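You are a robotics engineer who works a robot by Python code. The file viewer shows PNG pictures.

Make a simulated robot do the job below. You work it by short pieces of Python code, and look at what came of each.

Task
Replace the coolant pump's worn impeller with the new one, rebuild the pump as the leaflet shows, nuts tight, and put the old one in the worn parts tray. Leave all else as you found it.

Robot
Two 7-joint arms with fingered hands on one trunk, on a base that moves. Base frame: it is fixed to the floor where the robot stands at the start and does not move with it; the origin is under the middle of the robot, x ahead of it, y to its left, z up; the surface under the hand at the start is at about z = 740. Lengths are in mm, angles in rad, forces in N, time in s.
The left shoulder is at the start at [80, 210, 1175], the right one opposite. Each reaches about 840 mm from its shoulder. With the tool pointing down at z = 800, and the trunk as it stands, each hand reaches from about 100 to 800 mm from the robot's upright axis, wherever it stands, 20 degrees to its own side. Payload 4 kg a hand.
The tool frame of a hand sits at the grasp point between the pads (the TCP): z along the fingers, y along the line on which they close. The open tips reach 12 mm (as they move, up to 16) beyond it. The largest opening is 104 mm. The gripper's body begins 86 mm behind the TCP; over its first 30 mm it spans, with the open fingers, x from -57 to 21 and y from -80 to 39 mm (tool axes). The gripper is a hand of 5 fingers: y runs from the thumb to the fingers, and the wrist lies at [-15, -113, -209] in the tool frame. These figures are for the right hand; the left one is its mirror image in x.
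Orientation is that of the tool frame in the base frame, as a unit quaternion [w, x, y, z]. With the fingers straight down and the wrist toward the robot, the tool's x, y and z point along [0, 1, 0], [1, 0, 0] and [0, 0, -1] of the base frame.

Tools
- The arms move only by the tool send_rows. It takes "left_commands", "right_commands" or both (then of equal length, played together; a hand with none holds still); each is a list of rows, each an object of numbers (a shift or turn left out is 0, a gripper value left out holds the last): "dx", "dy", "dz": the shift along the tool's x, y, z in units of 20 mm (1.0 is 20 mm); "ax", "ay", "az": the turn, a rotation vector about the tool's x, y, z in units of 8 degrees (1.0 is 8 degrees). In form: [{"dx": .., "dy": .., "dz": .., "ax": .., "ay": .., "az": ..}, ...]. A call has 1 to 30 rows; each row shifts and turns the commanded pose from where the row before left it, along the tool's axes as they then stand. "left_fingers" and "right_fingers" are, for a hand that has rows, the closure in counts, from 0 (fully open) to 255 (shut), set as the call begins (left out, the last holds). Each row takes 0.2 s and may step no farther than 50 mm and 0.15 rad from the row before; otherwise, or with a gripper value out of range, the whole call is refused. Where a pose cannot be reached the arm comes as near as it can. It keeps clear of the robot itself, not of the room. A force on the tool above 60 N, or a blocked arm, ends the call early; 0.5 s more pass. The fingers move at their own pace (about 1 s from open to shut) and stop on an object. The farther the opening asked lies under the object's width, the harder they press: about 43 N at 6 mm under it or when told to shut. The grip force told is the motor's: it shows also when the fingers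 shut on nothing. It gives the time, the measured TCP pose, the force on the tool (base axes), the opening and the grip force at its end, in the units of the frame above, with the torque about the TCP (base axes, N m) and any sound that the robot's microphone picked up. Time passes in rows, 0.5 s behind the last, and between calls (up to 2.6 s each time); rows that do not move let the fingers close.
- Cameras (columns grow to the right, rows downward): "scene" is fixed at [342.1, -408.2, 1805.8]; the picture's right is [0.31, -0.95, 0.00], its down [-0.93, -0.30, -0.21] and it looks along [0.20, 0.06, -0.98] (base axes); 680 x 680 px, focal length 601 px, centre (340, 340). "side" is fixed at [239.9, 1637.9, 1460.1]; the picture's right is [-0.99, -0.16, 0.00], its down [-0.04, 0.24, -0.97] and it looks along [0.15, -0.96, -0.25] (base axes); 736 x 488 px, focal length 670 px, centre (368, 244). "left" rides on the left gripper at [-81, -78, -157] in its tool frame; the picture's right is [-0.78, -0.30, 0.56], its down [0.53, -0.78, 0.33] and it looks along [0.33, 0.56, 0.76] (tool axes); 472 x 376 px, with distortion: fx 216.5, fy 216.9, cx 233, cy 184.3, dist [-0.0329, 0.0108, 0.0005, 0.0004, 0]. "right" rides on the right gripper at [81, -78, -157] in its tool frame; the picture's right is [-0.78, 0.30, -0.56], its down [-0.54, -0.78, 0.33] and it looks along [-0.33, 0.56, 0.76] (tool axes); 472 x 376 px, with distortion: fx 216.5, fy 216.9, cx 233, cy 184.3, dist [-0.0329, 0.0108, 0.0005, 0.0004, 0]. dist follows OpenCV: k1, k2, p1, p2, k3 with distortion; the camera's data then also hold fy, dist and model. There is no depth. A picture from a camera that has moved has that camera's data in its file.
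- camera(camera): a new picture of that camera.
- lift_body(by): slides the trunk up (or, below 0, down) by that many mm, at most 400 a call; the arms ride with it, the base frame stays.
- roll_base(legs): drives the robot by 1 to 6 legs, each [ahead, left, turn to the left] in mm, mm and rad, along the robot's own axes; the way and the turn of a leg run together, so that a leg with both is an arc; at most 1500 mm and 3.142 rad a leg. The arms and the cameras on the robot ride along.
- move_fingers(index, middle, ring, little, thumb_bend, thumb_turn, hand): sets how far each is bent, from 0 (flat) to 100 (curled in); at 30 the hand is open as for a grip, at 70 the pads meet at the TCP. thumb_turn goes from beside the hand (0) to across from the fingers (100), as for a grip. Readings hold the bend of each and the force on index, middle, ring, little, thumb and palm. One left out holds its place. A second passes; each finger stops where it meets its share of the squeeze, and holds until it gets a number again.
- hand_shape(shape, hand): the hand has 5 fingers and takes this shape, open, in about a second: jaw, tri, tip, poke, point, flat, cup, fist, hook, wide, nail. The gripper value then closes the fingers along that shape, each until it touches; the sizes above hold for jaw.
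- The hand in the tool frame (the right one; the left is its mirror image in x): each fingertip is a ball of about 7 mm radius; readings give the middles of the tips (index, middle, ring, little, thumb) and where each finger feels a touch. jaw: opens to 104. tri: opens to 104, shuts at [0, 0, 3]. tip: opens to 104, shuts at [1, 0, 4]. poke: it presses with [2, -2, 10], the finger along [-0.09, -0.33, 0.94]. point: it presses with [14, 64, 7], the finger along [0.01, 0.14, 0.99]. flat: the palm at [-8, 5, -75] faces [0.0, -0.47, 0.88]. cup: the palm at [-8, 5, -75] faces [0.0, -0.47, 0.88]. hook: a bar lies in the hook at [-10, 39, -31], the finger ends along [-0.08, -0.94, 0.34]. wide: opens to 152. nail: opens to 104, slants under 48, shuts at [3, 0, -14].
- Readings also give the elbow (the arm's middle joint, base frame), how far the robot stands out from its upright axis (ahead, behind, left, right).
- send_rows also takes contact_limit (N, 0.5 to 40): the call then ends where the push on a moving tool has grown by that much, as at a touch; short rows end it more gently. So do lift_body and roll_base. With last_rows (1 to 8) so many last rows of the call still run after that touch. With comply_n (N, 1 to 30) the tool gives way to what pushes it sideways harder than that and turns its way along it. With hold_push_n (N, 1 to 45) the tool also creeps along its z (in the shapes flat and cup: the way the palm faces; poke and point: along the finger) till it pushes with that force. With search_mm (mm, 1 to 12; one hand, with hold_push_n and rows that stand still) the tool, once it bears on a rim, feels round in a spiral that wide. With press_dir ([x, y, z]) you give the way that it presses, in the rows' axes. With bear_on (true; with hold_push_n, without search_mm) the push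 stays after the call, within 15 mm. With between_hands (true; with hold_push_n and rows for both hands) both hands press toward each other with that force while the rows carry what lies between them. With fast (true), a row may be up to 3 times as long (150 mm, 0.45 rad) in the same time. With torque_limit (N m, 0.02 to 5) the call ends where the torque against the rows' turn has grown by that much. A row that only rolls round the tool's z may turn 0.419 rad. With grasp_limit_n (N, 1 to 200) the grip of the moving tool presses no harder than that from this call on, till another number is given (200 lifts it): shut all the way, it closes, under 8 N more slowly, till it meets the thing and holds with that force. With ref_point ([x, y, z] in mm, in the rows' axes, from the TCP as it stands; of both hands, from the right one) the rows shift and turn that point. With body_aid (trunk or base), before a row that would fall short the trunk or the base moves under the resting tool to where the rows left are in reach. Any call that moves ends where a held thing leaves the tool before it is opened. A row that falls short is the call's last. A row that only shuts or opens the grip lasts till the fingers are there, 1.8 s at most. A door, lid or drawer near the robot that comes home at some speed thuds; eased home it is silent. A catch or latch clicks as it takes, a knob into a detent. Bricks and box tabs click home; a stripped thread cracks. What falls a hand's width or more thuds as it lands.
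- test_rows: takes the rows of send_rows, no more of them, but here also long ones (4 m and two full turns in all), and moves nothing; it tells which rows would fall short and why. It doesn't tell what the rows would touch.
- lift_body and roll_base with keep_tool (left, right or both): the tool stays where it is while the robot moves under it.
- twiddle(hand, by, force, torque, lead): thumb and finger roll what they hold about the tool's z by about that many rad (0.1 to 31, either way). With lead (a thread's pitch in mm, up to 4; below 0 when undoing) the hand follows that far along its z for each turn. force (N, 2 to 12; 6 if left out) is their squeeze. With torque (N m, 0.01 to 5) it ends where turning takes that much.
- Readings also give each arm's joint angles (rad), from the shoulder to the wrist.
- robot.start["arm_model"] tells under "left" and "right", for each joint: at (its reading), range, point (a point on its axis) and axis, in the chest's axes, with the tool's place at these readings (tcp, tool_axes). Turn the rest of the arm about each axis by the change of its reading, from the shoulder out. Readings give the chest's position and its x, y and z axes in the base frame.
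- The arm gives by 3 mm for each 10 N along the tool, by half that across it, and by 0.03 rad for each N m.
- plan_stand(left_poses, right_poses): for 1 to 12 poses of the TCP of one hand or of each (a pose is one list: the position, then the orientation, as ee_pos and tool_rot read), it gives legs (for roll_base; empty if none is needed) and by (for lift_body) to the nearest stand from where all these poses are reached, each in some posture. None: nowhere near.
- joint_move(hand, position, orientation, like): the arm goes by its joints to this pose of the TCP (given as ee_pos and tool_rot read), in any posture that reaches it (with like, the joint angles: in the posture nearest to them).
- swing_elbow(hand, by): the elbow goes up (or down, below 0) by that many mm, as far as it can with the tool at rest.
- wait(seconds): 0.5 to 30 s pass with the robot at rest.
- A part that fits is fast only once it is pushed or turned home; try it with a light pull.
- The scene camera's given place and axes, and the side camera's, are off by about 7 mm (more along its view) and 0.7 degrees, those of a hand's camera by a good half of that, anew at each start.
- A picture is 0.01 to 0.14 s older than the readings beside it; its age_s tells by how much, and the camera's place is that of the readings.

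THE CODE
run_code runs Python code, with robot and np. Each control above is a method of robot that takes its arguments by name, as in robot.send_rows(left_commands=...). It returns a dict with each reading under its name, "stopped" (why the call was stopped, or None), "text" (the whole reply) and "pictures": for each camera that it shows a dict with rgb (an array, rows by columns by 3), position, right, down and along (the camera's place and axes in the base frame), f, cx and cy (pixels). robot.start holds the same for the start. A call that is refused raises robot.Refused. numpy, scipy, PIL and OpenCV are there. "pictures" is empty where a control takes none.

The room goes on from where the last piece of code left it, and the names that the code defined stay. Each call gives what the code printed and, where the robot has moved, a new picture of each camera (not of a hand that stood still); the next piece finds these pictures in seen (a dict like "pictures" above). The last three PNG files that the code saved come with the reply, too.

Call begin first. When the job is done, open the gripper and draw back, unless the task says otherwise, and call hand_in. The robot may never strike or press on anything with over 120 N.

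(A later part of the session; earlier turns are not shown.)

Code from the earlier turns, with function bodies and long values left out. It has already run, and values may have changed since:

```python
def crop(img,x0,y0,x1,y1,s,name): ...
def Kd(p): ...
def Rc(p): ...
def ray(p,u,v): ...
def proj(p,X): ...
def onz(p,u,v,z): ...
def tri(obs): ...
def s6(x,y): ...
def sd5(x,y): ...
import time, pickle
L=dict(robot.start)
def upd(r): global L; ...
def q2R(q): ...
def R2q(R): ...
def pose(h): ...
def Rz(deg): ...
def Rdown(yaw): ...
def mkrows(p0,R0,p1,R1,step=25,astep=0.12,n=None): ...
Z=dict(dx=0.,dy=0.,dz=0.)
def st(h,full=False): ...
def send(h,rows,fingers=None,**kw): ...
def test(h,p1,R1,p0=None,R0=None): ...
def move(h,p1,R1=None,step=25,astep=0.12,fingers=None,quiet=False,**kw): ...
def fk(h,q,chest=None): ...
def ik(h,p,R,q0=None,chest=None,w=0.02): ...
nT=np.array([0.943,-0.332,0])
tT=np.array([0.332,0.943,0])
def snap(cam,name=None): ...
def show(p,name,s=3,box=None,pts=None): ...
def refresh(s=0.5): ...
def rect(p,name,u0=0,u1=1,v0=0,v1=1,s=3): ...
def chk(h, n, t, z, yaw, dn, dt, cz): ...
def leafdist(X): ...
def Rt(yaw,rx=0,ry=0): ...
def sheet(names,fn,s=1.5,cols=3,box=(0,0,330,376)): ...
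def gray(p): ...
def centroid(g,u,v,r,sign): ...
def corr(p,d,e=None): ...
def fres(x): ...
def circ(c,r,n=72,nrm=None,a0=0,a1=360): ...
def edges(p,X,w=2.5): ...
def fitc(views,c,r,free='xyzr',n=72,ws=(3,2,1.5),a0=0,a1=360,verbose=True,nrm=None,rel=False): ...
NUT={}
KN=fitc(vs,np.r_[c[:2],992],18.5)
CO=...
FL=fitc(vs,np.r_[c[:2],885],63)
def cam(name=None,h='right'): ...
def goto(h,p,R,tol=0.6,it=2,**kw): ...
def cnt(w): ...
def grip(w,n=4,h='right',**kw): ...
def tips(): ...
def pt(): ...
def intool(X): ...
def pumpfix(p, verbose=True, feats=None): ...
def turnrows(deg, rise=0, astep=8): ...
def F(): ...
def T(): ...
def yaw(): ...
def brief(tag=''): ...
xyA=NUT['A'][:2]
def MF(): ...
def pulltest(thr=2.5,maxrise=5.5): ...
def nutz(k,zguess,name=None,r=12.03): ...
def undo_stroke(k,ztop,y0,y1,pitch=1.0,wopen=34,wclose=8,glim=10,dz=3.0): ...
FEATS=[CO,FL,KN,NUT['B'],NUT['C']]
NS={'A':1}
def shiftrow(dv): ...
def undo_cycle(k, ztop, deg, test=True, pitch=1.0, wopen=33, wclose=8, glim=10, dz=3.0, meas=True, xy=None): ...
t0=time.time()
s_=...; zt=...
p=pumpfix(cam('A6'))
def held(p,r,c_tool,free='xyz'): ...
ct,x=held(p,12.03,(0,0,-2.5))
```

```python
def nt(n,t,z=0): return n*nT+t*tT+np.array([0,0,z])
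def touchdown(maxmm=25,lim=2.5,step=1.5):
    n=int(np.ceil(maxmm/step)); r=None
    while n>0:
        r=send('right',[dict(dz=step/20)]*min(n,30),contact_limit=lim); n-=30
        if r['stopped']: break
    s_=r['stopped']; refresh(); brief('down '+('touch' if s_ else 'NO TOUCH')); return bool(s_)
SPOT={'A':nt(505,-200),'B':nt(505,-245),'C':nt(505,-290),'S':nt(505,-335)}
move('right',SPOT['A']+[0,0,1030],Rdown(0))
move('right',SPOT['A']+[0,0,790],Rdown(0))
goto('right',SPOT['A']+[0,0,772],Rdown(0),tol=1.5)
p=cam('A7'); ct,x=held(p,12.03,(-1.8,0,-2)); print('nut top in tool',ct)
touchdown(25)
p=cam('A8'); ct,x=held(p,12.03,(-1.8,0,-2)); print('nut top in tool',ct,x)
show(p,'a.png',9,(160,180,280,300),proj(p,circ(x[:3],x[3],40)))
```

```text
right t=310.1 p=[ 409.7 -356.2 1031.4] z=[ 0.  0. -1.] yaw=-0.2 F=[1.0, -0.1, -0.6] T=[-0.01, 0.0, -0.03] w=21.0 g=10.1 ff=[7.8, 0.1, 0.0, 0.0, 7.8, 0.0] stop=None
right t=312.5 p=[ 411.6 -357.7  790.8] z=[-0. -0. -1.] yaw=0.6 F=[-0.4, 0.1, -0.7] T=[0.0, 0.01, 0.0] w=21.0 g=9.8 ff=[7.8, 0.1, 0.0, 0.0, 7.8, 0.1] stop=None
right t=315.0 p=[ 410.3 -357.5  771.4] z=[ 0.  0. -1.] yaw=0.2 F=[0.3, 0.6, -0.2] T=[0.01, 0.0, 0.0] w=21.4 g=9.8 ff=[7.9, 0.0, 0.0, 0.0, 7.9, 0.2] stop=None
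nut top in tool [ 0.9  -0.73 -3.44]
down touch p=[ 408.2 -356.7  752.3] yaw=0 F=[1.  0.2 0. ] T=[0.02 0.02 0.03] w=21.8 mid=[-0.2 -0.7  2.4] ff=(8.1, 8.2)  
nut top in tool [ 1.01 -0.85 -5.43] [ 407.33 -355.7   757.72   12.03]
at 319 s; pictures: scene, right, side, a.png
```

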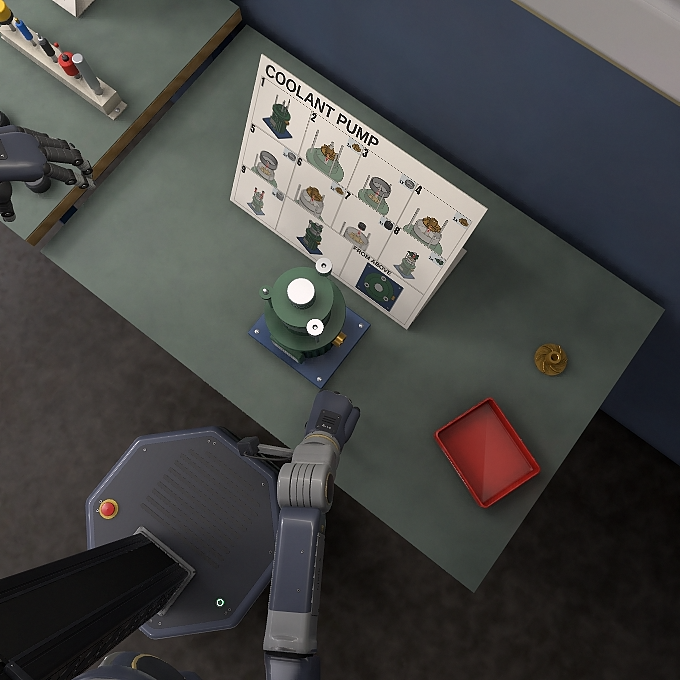

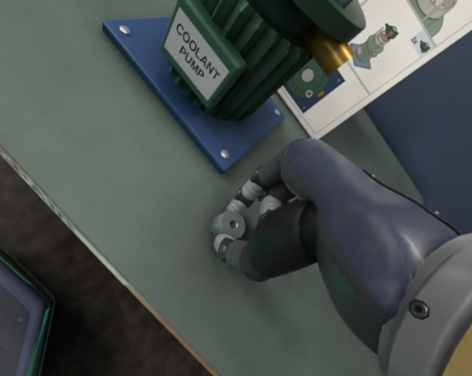

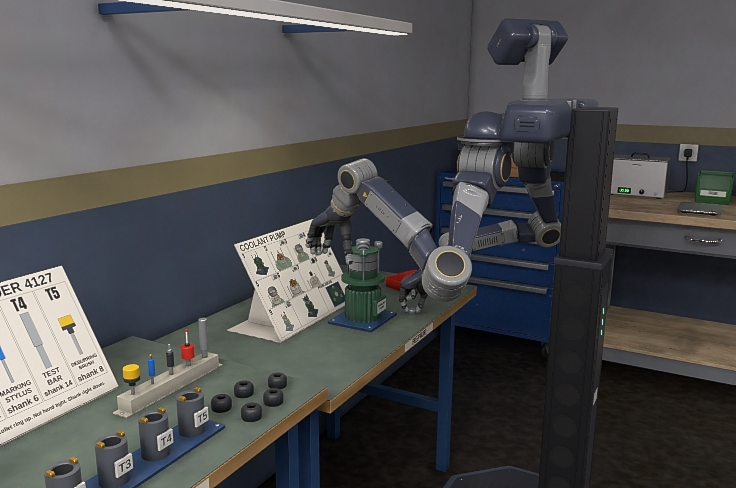

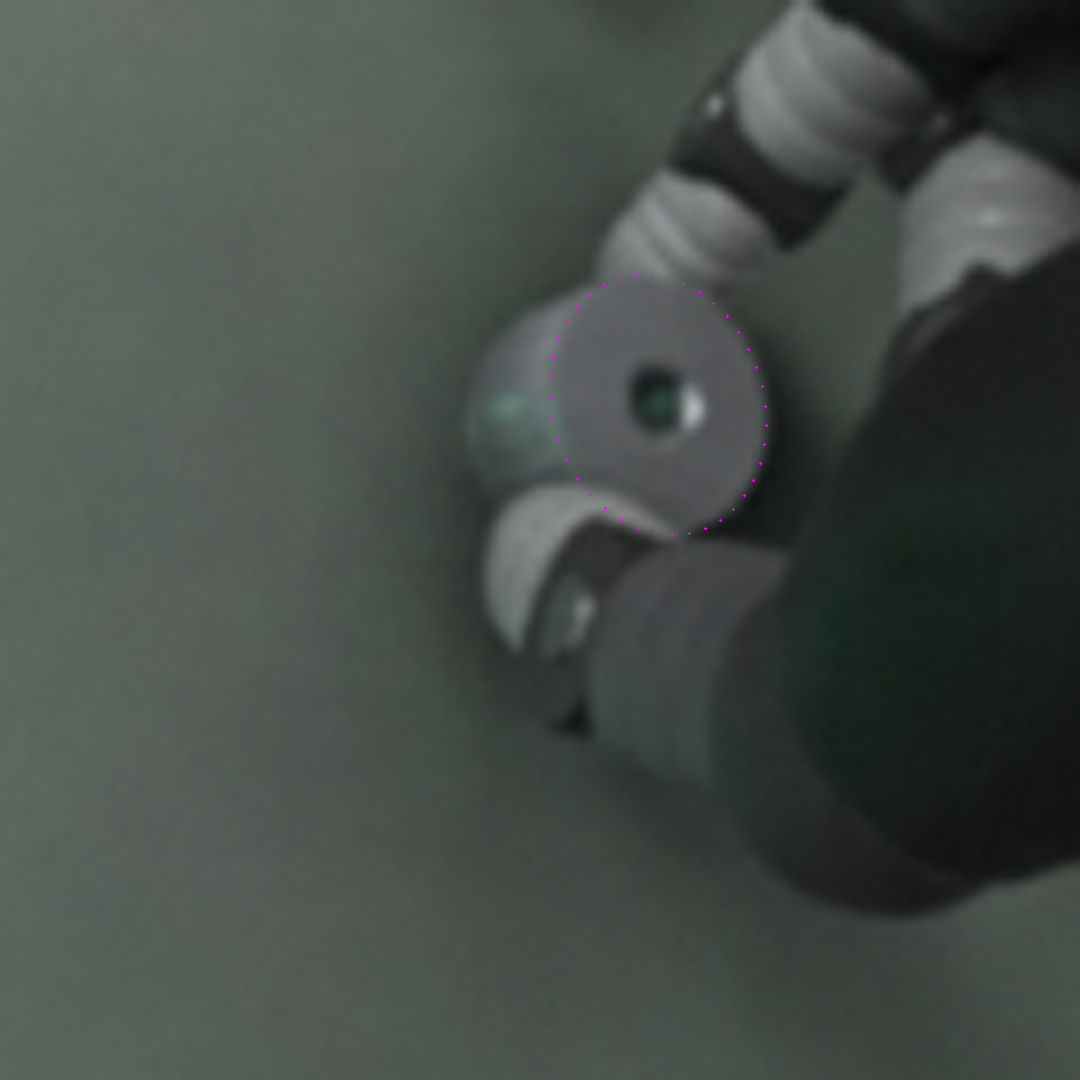

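```python
grip(38,4); 
send('right',[dict(dz=-0.4)]*4); refresh()
p=cam('A9'); x=fitc([p],np.r_[407.8,-356.3,756],12.03,'xy'); SPOT['A']=np.r_[x[:2],0]
show(p,'a.png',6,(140,160,300,320),proj(p,circ(x[:3],x[3],40)))
move('right',SPOT['A']+[0,0,1030],Rdown(0))
move('right',np.r_[NUT['B'][:2],1030],Rdown(65))
goto('right',np.r_[NUT['B'][:2],1000],Rdown(65),fingers=cnt(33)); st('right',True)
for y in(22,108): print(ik('right',np.r_[NUT['B'][:2],976],Rdown(y)))
FEATS=[CO,FL,KN,NUT['C']]
r=move('right',np.r_[NUT['B'][:2],976],Rdown(65),step=4,contact_limit=4); refresh(); brief()
z,p=nutz('B',978.8,'B0'); print(z,p['d'])
show(p,'b.png',6,(100,160,300,360),np.vstack([proj(p,circ(f[:3],f[3],40)) for f in FEATS+[NUT['B']]]))
```

```text
fit [ 408.82 -356.22  756.     12.03] med 0.08 n 59
right t=325.2 p=[ 411.8 -359.2 1029.6] z=[ 0. -0. -1.] yaw=-0.4 F=[0.8, 0.3, 1.2] T=[-0.01, -0.01, -0.01] w=37.4 g=0.1 ff=[0.1, 0.0, 0.1, 0.0, 0.0, 0.0] stop=None
right t=327.7 p=[ 602.6 -291.9 1029.9] z=[-0.01 -0.   -1.  ] yaw=65.0 F=[-0.2, -0.1, 0.2] T=[-0.02, 0.0, -0.03] w=37.4 g=0.1 ff=[0.0, 0.0, 0.1, 0.0, 0.0, 0.0] stop=None
right t=330.1 p=[ 603.  -297.1  999.7] z=[-0.01  0.   -1.  ] yaw=64.7 F=[0.6, -0.9, -0.6] T=[-0.03, -0.01, -0.01] w=31.6 g=0.1 ff=[0.0, 0.0, 0.0, 0.0, 0.1, 0.0] stop=None
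right t=330.1 p=[ 603.  -297.1  999.7] z=[-0.01  0.   -1.  ] yaw=64.7 F=[0.6, -0.9, -0.6] T=[-0.03, -0.01, -0.01] w=31.6 g=0.1 ff=[0.0, 0.0, 0.0, 0.0, 0.1, 0.0] stop=None
  q=[0.288, 1.164, -1.021, 1.007, 1.44, -1.374, -0.929] elbow=[285.4, -478.1, 1141.8] tips=[[0.0, 23.6, 4.3], [-8.6, -3.9, -47.0], [-25.1, -7.4, -55.4], [-36.1, -8.8, -62.1], [0.0, -23.3, 3.3]] bend=[56.0, 93.0, 95.0, 96.0, 58.0, 100.0]
(array([ 0.42,  1.03, -1.18,  1.37,  0.91, -1.15,  0.06]), np.float64(0.0005822570123988562), np.float64(0.8617826644714786))
(array([-0.06,  1.38, -1.19,  0.24,  1.76, -1.71, -1.93]), np.float64(0.03227860553124143), np.float64(0.20395954294740262))
right t=331.7 p=[ 602.6 -295.4  974.6] z=[ 0.  0. -1.] yaw=65.2 F=[0.0, -1.1, -0.2] T=[0.0, 0.01, 0.01] w=31.6 g=0.1 ff=[0.0, 0.0, 0.0, 0.0, 0.0, 0.0] stop=None
 p=[ 602.5 -295.3  974.8] yaw=65 F=[-0.3  0.8  0. ] T=[ 0.   -0.07  0.02] w=31.6 mid=[0.  0.2 3.8] ff=(0.1, 0.0)  
978.533839905977 [-0.75  0.78  0.64]
at 332 s; pictures: scene, right, side, a.png, b.png
```

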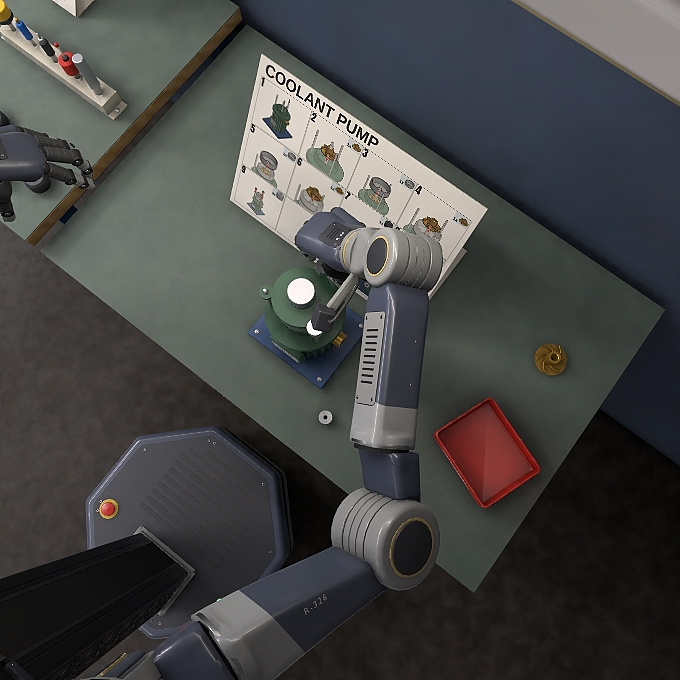

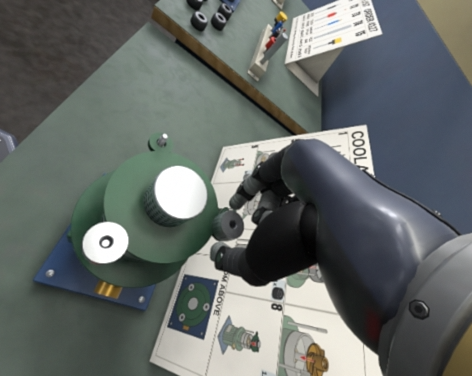

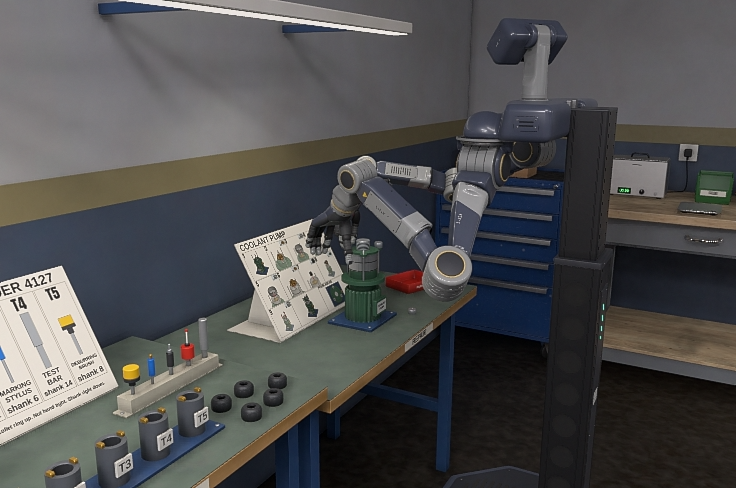

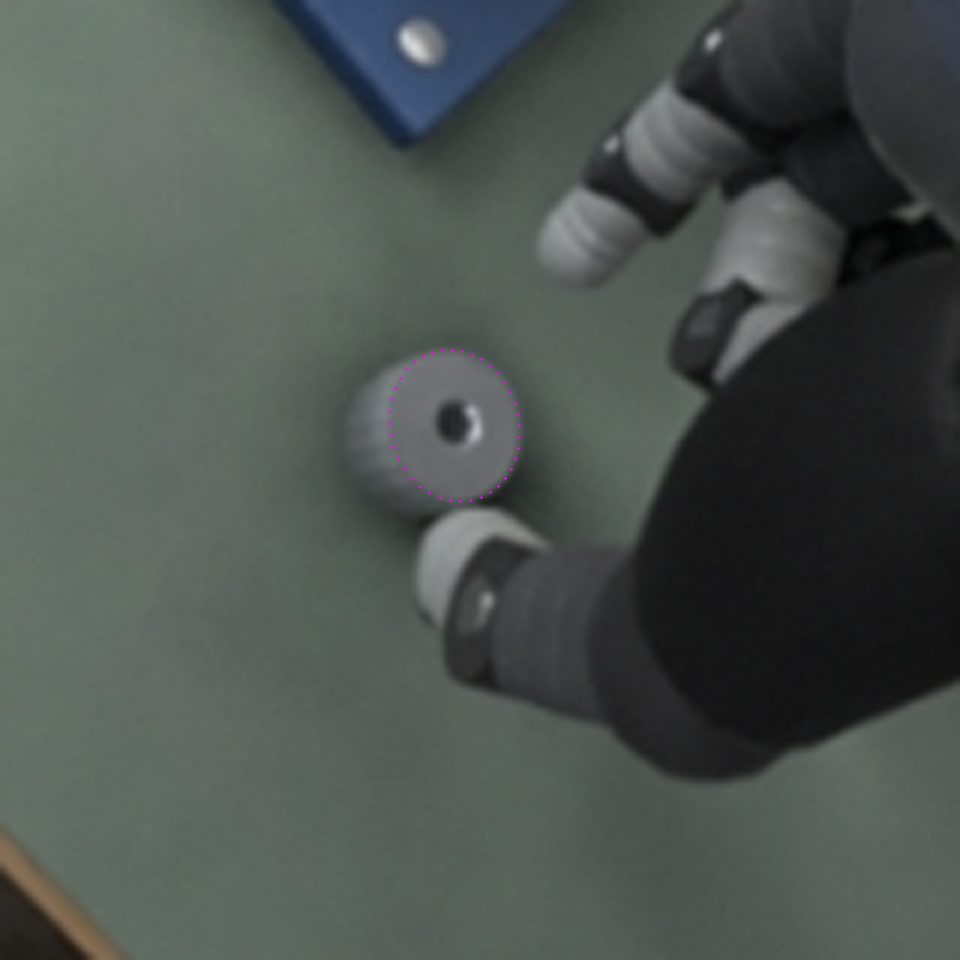

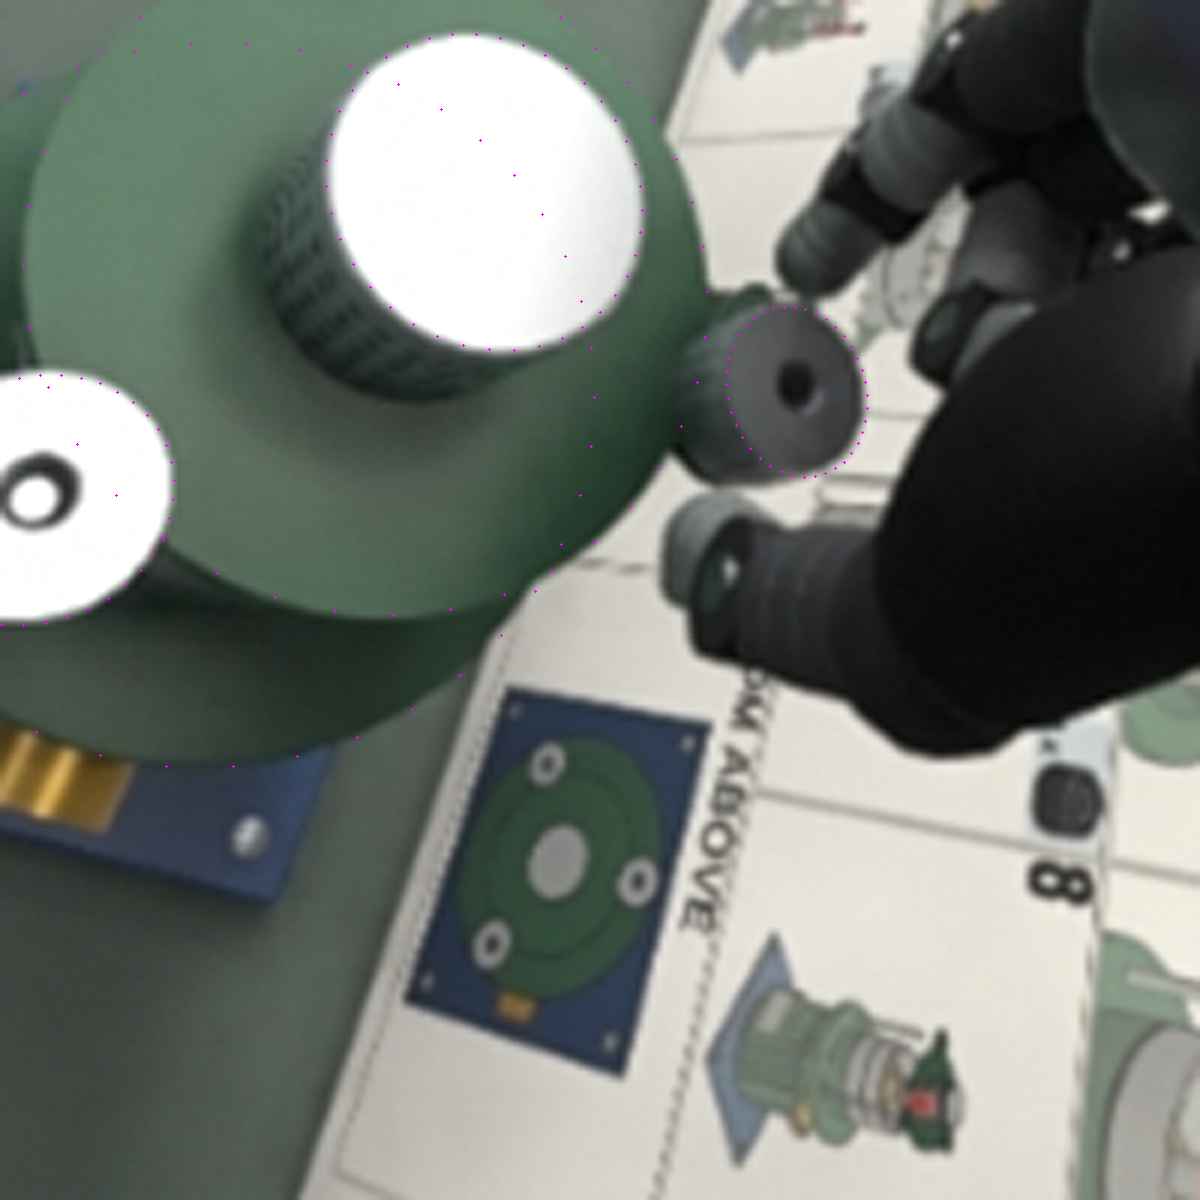

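```python
def undo_all(k,deg,zt,nmax,notest_deg=800,**kw):
    for i in range(nmax):
        s_,zm=undo_cycle(k,zt,deg,test=NS[k]*deg>=notest_deg,**kw); NS[k]+=1
        if s_!='on': break
        zt+=deg/360
        if abs(zm-zt)<2.0: zt=0.7*zt+0.3*zm
    print(s_,zt,NS); return s_,zt
send('right',[dict(dz=-0.05)]+turnrows(29)+[Z]); brief()
NS['B']=0
s_,zt=undo_all('B',72,978.8,12,notest_deg=700)
p=pumpfix(cam('B1'))
show(p,'b.png',6,(100,130,300,330),np.vstack([proj(p,circ(f[:3],f[3],40)) for f in FEATS]))
```

```text
p=[ 602.9 -296.1  976. ] yaw=94 F=[ 0.2  0.2 -0.6] T=[0.02 0.   0.  ] w=31.6 mid=[0.  0.2 3.8] ff=(0.0, 0.1)  
B1 z=979.4 grip=[ 1.2 -0.3 -2.5] end=[ 1.7  1.6 -2.1] yaw=94 F=[3.2 0.8 1.4] Tz=-0.01 pull=0.0
B2 z=979.9 grip=[-0.3 -0.6 -3.8] end=[ 0.2 -1.  -3.6] yaw=94 F=[ 1.6 -2.2 -0.3] Tz=-0.03 pull=0.0
B3 z=979.8 grip=[-0.  -0.3 -4.2] end=[ 1.8  1.7 -2.1] yaw=94 F=[ 1.3 -1.4  0.6] Tz=-0.03 pull=0.0
B4 z=980.2 grip=[-1.3  0.3 -3.8] end=[-1.4 -0.2 -3.9] yaw=94 F=[-0.8 -0.1  0.4] Tz=-0.03 pull=0.0
B5 z=980.4 grip=[ 0.9  0.5 -3.3] end=[-1.9  1.2 -3.5] yaw=94 F=[-3.5 -0.3 -0.3] Tz=0.0 pull=0.0
B6 z=980.4 grip=[-0.1  1.6 -4.1] end=[-0.   1.4 -3.6] yaw=94 F=[ 0.5  0.  -0.1] Tz=-0.01 pull=0.0
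B7 z=980.4 grip=[-0.3  1.9 -3.6] end=[-1.8  0.5 -3.2] yaw=94 F=[-4.1  0.  -0.4] Tz=0.01 pull=0.0
B8 z=980.8 grip=[ 0.6  1.4 -3.8] end=[ 1.  -0.1 -3.5] yaw=94 F=[0.6 0.  0.1] Tz=-0.05 pull=0.0
B9 z=981.2 grip=[-0.2  1.8 -3.4] end=[-0.3  0.7 -2.2] yaw=94 F=[-2.2 -0.1 -0.9] Tz=0.0 pull=0.0
B10 z=981.1 grip=[ 1.2  1.5 -3.4] end=[ 0.4  1.5 -3.2] yaw=94 F=[0.9 0.5 0.4] Tz=-0.05 pull=0.0
B11 z=981.6 grip=[ 0.6 -0.4 -2.9] end=[ 1.  -0.3 -3. ] yaw=94 F=[ 1.5  0.8 -0.3] Tz=0.0 pull=2.5
B12 z=981.5 grip=[ 1.2  0.9 -2.9] end=[ 0.9  1.3 -3.9] yaw=94 F=[ 0.5 -1.6  0.2] Tz=-0.03 pull=2.5
on 981.6244020962331 {'A': 14, 'B': 12}
camera shift [0.46 0.76 1.07]
at 426 s; pictures: scene, right, side, b.png
```

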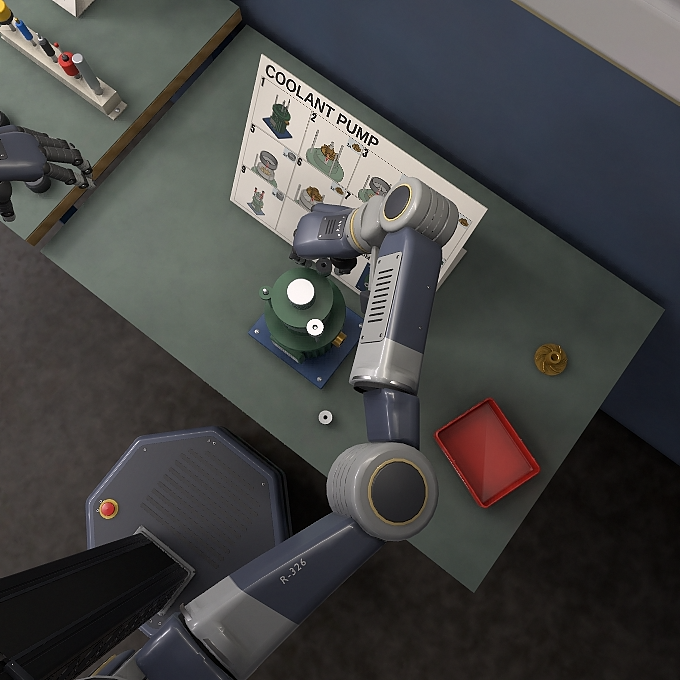

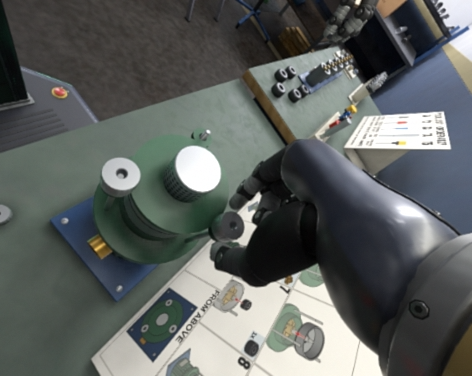

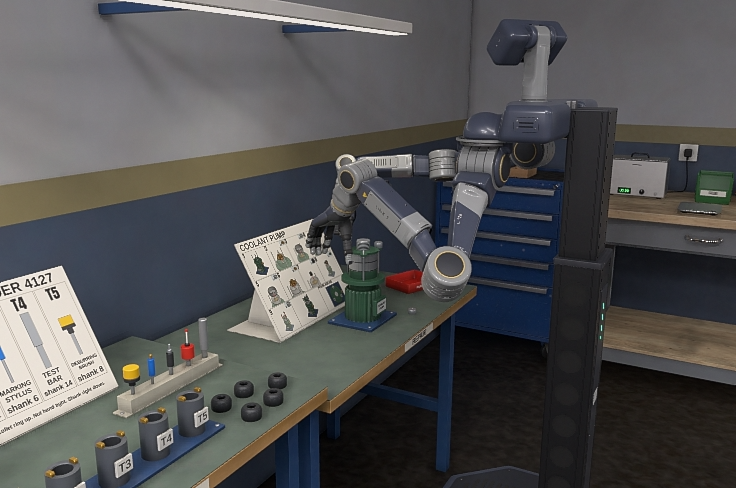

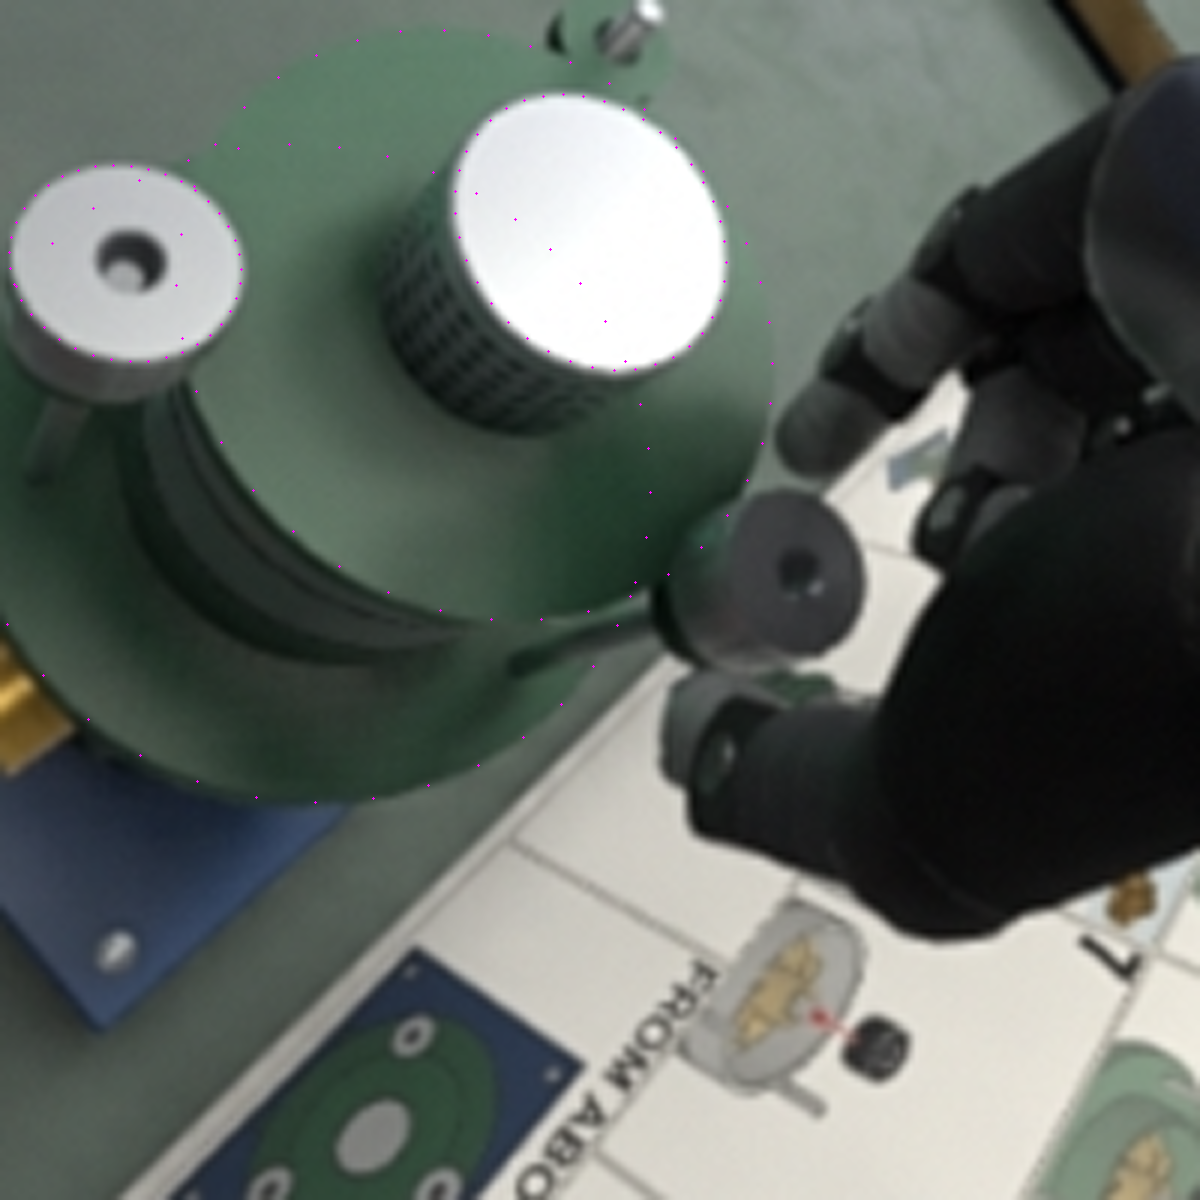

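```python
def deposit_nut(k,ztable=740):
    r=send('right',[dict(dz=-0.1)]*6+[dict(dz=-0.25)]*7,contact_limit=5); brief('lift')
    if r['stopped'] or L['right_width']<14: print('PROBLEM'); return False
    move('right',np.r_[pose('right')[0][:2],1035],quiet=True)
    move('right',SPOT[k]+[0,0,1030],Rdown(0),quiet=True)
    move('right',SPOT[k]+[0,0,790],Rdown(0),quiet=True)
    goto('right',SPOT[k]+[0,0,768],Rdown(0),tol=2)
    if not touchdown(24): return False
    grip(38,4); send('right',[dict(dz=-0.4)]*4); refresh()
    p=cam(k+'dep'); x=fitc([p],np.r_[pose('right')[0][:2],756],12.03,'xy',ws=(5,3,2,1.5)); SPOT[k]=np.r_[x[:2],0]
    show(p,'a.png',5,(120,140,320,340),proj(p,circ(x[:3],x[3],40)))
    move('right',SPOT[k]+[0,0,1030],Rdown(0),quiet=True); return True
s_,zt=undo_all('B',72,zt,12,notest_deg=0)
if s_=='free': deposit_nut('B')
```

```text
B13 z=982.0 grip=[ 0.4  1.  -2.6] end=[ 0.4  1.5 -2.2] yaw=94 F=[ 2.1 -1.5  0. ] Tz=0.0 pull=2.5
B14 z=981.9 grip=[ 0.5  0.2 -3.4] end=[ 1.  -0.2 -2.9] yaw=94 F=[ 0.3 -0.6  0.7] Tz=-0.05 pull=2.5
B15 z=982.1 grip=[-0.3 -0.2 -3.4] end=[ 0.5 -0.5 -4.2] yaw=94 F=[ 1.5  0.4 -0.1] Tz=0.0 pull=2.5
B16 z=982.1 grip=[ 1.2 -0.5 -3.9] end=[ 0.1  0.3 -4.1] yaw=94 F=[ 0.1 -0.3 -0.3] Tz=-0.02 pull=2.5
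B17 z=982.4 grip=[-0.4  0.8 -2.1] end=[ 0.3 -0.  -1.4] yaw=94 F=[1.6 0.  0.5] Tz=-0.02 pull=2.5
B18 z=982.7 grip=[ 1.3  1.1 -2.1] end=[ 0.9  1.3 -2.8] yaw=94 F=[-0.9  0.4  0.3] Tz=0.0 pull=2.5
B19 z=982.9 grip=[-0.  -1.2 -2.8] end=[-1.5  0.1 -3.1] yaw=94 F=[-2.4 -1.  -0.9] Tz=-0.02 pull=2.5
B20 z=983.2 grip=[-0.3  0.6 -4.6] end=[-0.3  0.3 -3. ] yaw=94 F=[1.2 1.8 0.4] Tz=-0.03 pull=2.5
B21 z=983.2 grip=[ 0.5 -0.3 -2.2] end=[ 0.6  1.1 -3.6] yaw=94 F=[0.9 0.3 0.9] Tz=-0.03 pull=3.8
 FREE p=[ 602.6 -295.8  988.4] yaw=94 F=[ 0.  -0.8 -0.4] T=[ 0.03  0.   -0.02] w=17.5 mid=[-0.3  0.2  3.6] ff=(9.2, 9.1)  
free 983.2814526002887 {'A': 14, 'B': 22}
lift p=[ 603.2 -295.9 1034.9] yaw=94 F=[ 0.2  0.1 -0.8] T=[ 0.   -0.04  0.01] w=16.7 mid=[-0.3  0.2  3.6] ff=(8.8, 8.7)  
right t=527.0 p=[ 394.8 -397.8  768.6] z=[ 0.  0. -1.] yaw=0.0 F=[0.5, 0.3, -0.9] T=[-0.02, -0.03, 0.03] w=16.7 g=10.4 ff=[8.7, 0.0, 0.1, 0.1, 8.6, 0.1] stop=None
down touch p=[ 396.8 -398.1  754.7] yaw=0 F=[0.1 0.  1.1] T=[ 0.01 -0.03  0.01] w=17.6 mid=[-0.2 -0.2  3. ] ff=(9.7, 9.8)  
fit [ 393.71 -397.06  756.     12.03] med 0.31 n 37
at 536 s; pictures: scene, right, side, a.png
```

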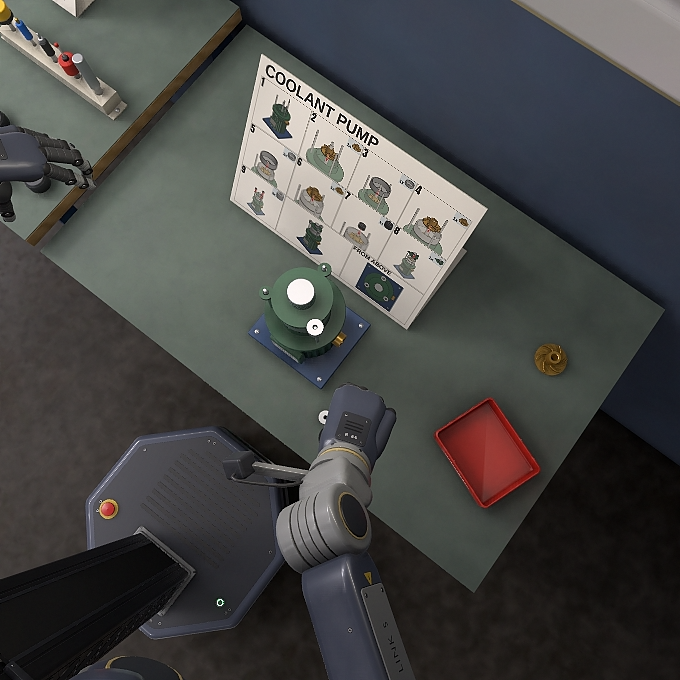

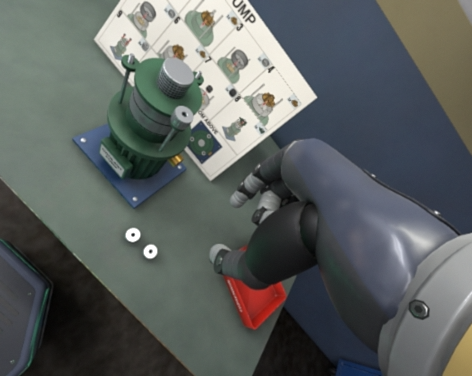

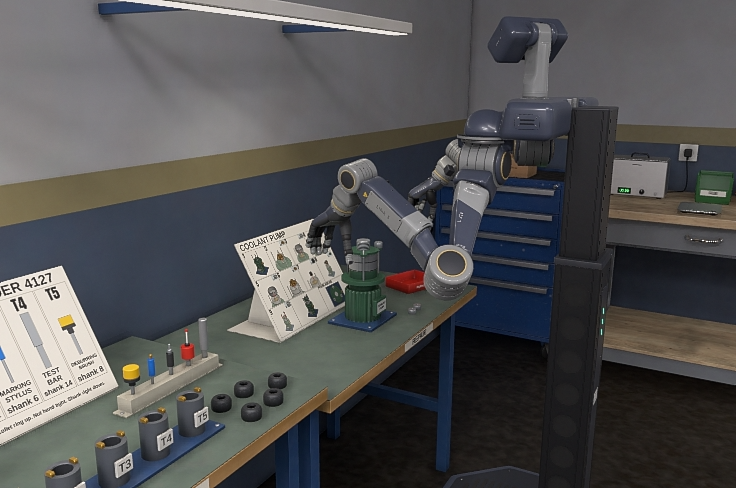

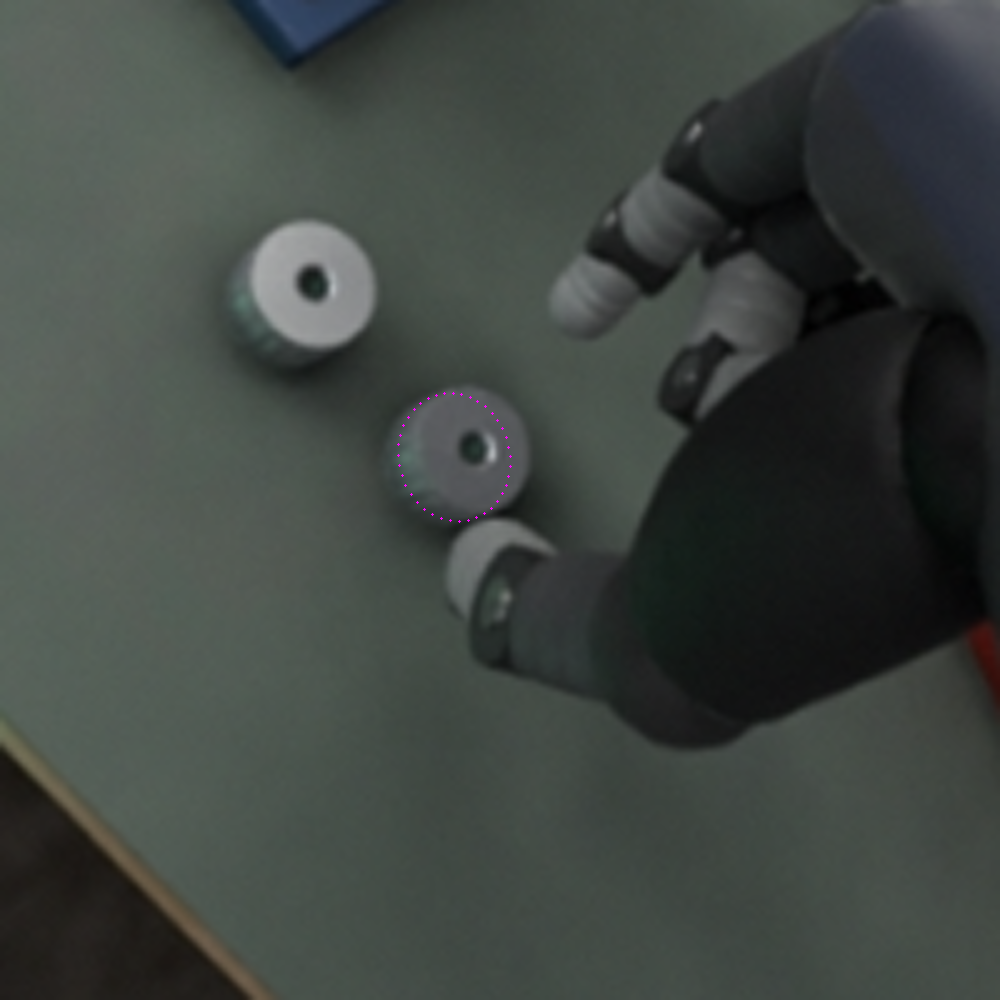

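```python
SPOT['B']=np.array([396.8,-398.5,0])
move('right',np.r_[NUT['C'][:2],1030],Rdown(0))
goto('right',np.r_[NUT['C'][:2],1000],Rdown(-5),fingers=cnt(33)); st('right',True)
r=robot.test_rows(right_commands=[dict(dz=1.2)]+turnrows(-80,astep=10)); print(r['text'])
for y in(-50,-65,-80): print(ik('right',np.r_[NUT['C'][:2],976],Rdown(y)))
FEATS=[CO,FL,KN]
r=move('right',np.r_[NUT['C'][:2],976],Rdown(-5),step=4,contact_limit=4); refresh(); brief()
z,p=nutz('C',978.8,'C_0'); print(z,p['d'])
show(p,'b.png',6,(100,100,300,300),np.vstack([proj(p,circ(f[:3],f[3],40)) for f in FEATS+[NUT['C']]]))
print(L['text'][-500:])
```

```text
right t=538.2 p=[ 511.9 -313.8 1034. ] z=[ 0.  0. -1.] yaw=0.1 F=[0.7, 0.1, -0.7] T=[0.0, 0.01, 0.03] w=37.8 g=0.0 ff=[0.0, 0.0, 0.1, 0.1, 0.1, 0.1] stop=None
right t=541.1 p=[ 510.9 -314.7  999.2] z=[ 0.   -0.01 -1.  ] yaw=-4.8 F=[-0.3, 0.6, 0.3] T=[0.0, 0.01, -0.02] w=34.2 g=0.1 ff=[0.0, 0.0, 0.0, 0.0, 0.0, 0.0] stop=None
right t=541.1 p=[ 510.9 -314.7  999.2] z=[ 0.   -0.01 -1.  ] yaw=-4.8 F=[-0.3, 0.6, 0.3] T=[0.0, 0.01, -0.02] w=34.2 g=0.1 ff=[0.0, 0.0, 0.0, 0.0, 0.0, 0.0] stop=None
  q=[0.625, 1.532, -1.782, 1.861, 0.853, -1.08, 1.21] elbow=[229.2, -563.6, 1264.5] tips=[[-0.1, 24.2, 4.3], [-8.0, -3.6, -48.6], [-24.5, -6.8, -54.6], [-36.4, -8.6, -61.9], [-0.2, -25.2, 2.3]] bend=[56.0, 93.0, 95.0, 96.0, 56.0, 100.0]
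every row is in reach
right fingertips at the last pose, as now bent (base frame): [[513.0, -339.0, 972.0], [502.0, -311.0, 1023.0], [485.0, -310.0, 1030.0], [474.0, -308.0, 1037.0], [509.0, -290.0, 972.0]]
(array([ 0.31,  1.52, -1.84,  1.68,  0.89, -1.57,  2.01]), np.float64(0.0026683804664261192), np.float64(0.44104494900991087))
(array([ 0.19,  1.59, -1.9 ,  1.57,  1.07, -1.63,  2.24]), np.float64(0.003464929995691363), np.float64(0.37385952259530897))
(array([ 0.1 ,  1.63, -1.95,  1.44,  1.25, -1.68,  2.43]), np.float64(0.004236914384642313), np.float64(0.32528818703826423))
right t=542.8 p=[ 509.9 -313.7  976. ] z=[ 0.  0. -1.] yaw=-5.4 F=[-0.2, 0.2, -0.8] T=[-0.03, -0.02, 0.01] w=34.2 g=0.1 ff=[0.0, 0.0, 0.1, 0.1, 0.0, 0.0] stop=None
 p=[ 509.9 -313.7  975.9] yaw=-6 F=[-0.1  0.4  0.8] T=[-0.03  0.    0.02] w=34.2 mid=[-0.2 -0.5  3.3] ff=(0.1, 0.0)  
978.419570306663 [ 1.06  1.71 -0.18]
 0.0, 0.1]
right_fingertips: [[-0.1, 24.2, 4.3], [-8.0, -3.6, -48.6], [-24.5, -6.8, -54.6], [-36.4, -8.6, -61.9], [-0.2, -25.2, 2.3]]
right_joint angles: [0.616, 1.487, -1.831, 1.838, 0.794, -1.054, 1.243]
right_elbow: [228.2, -562.7, 1249.4]
trunk travel left (down, up): [-648.0, 192.0]
robot x, y, heading: [68.7, -83.4, -0.336]
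stands out: [542.0, 270.0, 506.0, 465.0]
chest position: [69.0, -81.4, 1270.3]
chest axes: [[0.9436, -0.331, -0.0022], [0.331, 0.9436, -0.0006], [0.0023, -0.0002, 1.0]]
at 543 s; pictures: scene, right, side, b.png
```

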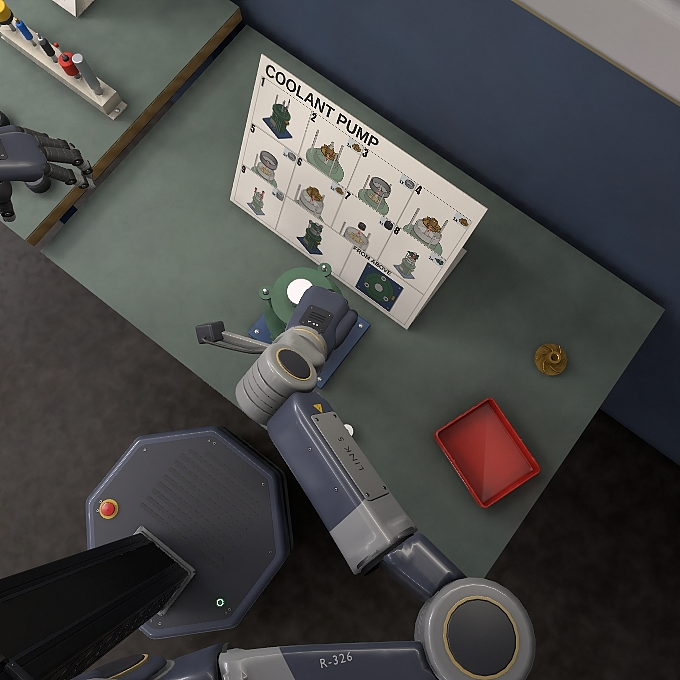

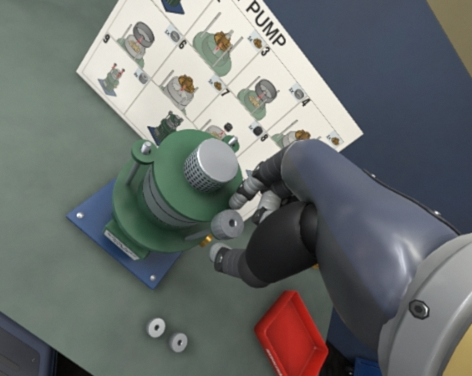

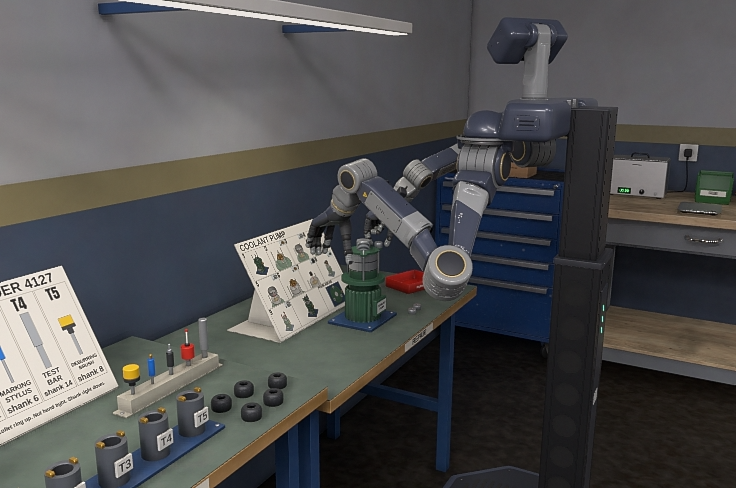

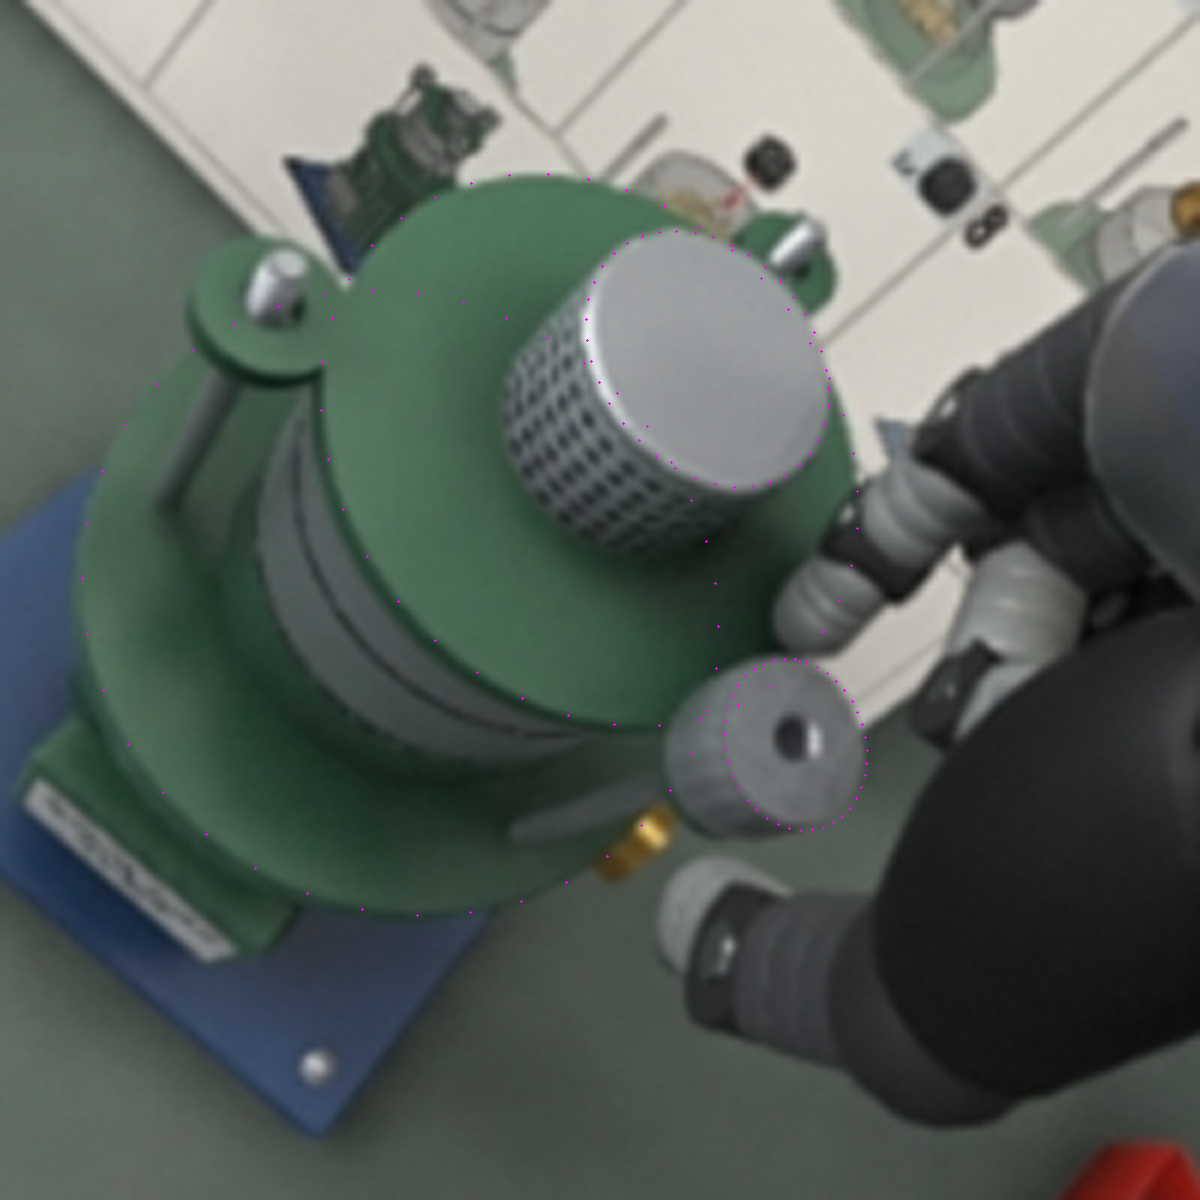

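```python
NS['C']=0
s_,zt=undo_all('C',72,978.7,14,notest_deg=1000)
p=pumpfix(cam('C_1'))
show(p,'b.png',6,(100,100,300,300),np.vstack([proj(p,circ(f[:3],f[3],40)) for f in FEATS]))
```

```text
C1 z=978.7 grip=[-0.4 -0.7 -4. ] end=[-0.1 -0.4 -3.7] yaw=-5 F=[ 0.8 -0.9  0.4] Tz=-0.03 pull=0.0
C2 z=978.7 grip=[ 0.7  1.4 -3.7] end=[ 0.4  0.8 -3.7] yaw=-6 F=[-0.1  0.   0. ] Tz=-0.05 pull=0.0
C3 z=978.9 grip=[ 0.4 -0.  -3.8] end=[ 0.4 -0.2 -3.7] yaw=-6 F=[-0.1  0.4 -0.1] Tz=-0.02 pull=0.0
C4 z=979.1 grip=[ 1.  -1.2 -3.4] end=[ 1.3  0.1 -2. ] yaw=-5 F=[0.5 0.5 0.1] Tz=-0.02 pull=0.0
C5 z=979.3 grip=[ 2.6 -0.7 -3.6] end=[ 0.5  0.7 -3.1] yaw=-5 F=[1.4 1.6 0.8] Tz=-0.01 pull=0.0
C6 z=979.6 grip=[ 0.7 -0.4 -4.9] end=[-0.5 -0.5 -1.9] yaw=-5 F=[0.8 0.1 0.6] Tz=-0.02 pull=0.0
C7 z=979.7 grip=[ 1.   0.6 -2.2] end=[ 1.2  0.6 -2.1] yaw=-6 F=[ 0.2  0.  -0.9] Tz=-0.04 pull=0.0
C8 z=979.8 grip=[ 0.6  1.9 -2.2] end=[ 0.2  1.5 -2. ] yaw=-5 F=[-0.9  0.1 -0.1] Tz=-0.04 pull=0.0
C9 z=980.3 grip=[ 1.  -1.2 -2.6] end=[ 0.3  0.6 -2. ] yaw=-5 F=[ 0.7  2.5 -0.6] Tz=-0.03 pull=0.0
C10 z=980.4 grip=[ 1.3 -0.5 -2.7] end=[ 0.1 -0.2 -3.4] yaw=-5 F=[ 1.3 -0.7 -0.2] Tz=-0.03 pull=0.0
C11 z=980.6 grip=[-1.  -0.1 -3.1] end=[ 1.2 -0.6 -2.8] yaw=-5 F=[0.2 0.  0.9] Tz=-0.04 pull=0.0
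C12 z=980.7 grip=[-0.   1.  -4.1] end=[-0.1  0.8 -3.8] yaw=-5 F=[-0.3  0.3  0.3] Tz=-0.01 pull=0.0
C13 z=980.8 grip=[ 0.3 -0.6 -4.5] end=[ 1.5 -0.9 -4. ] yaw=-6 F=[-2.1  0.3 -1.3] Tz=-0.03 pull=0.0
C14 z=981.1 grip=[-0.5  0.5 -4. ] end=[-1.  -0.8 -1.1] yaw=-5 F=[ 1.5 -1.8  0.8] Tz=-0.03 pull=0.0
on 981.1000018764955 {'A': 14, 'B': 22, 'C': 14}
camera shift [-0.08 -0.41  0.67]
at 654 s; pictures: scene, side, b.png
```

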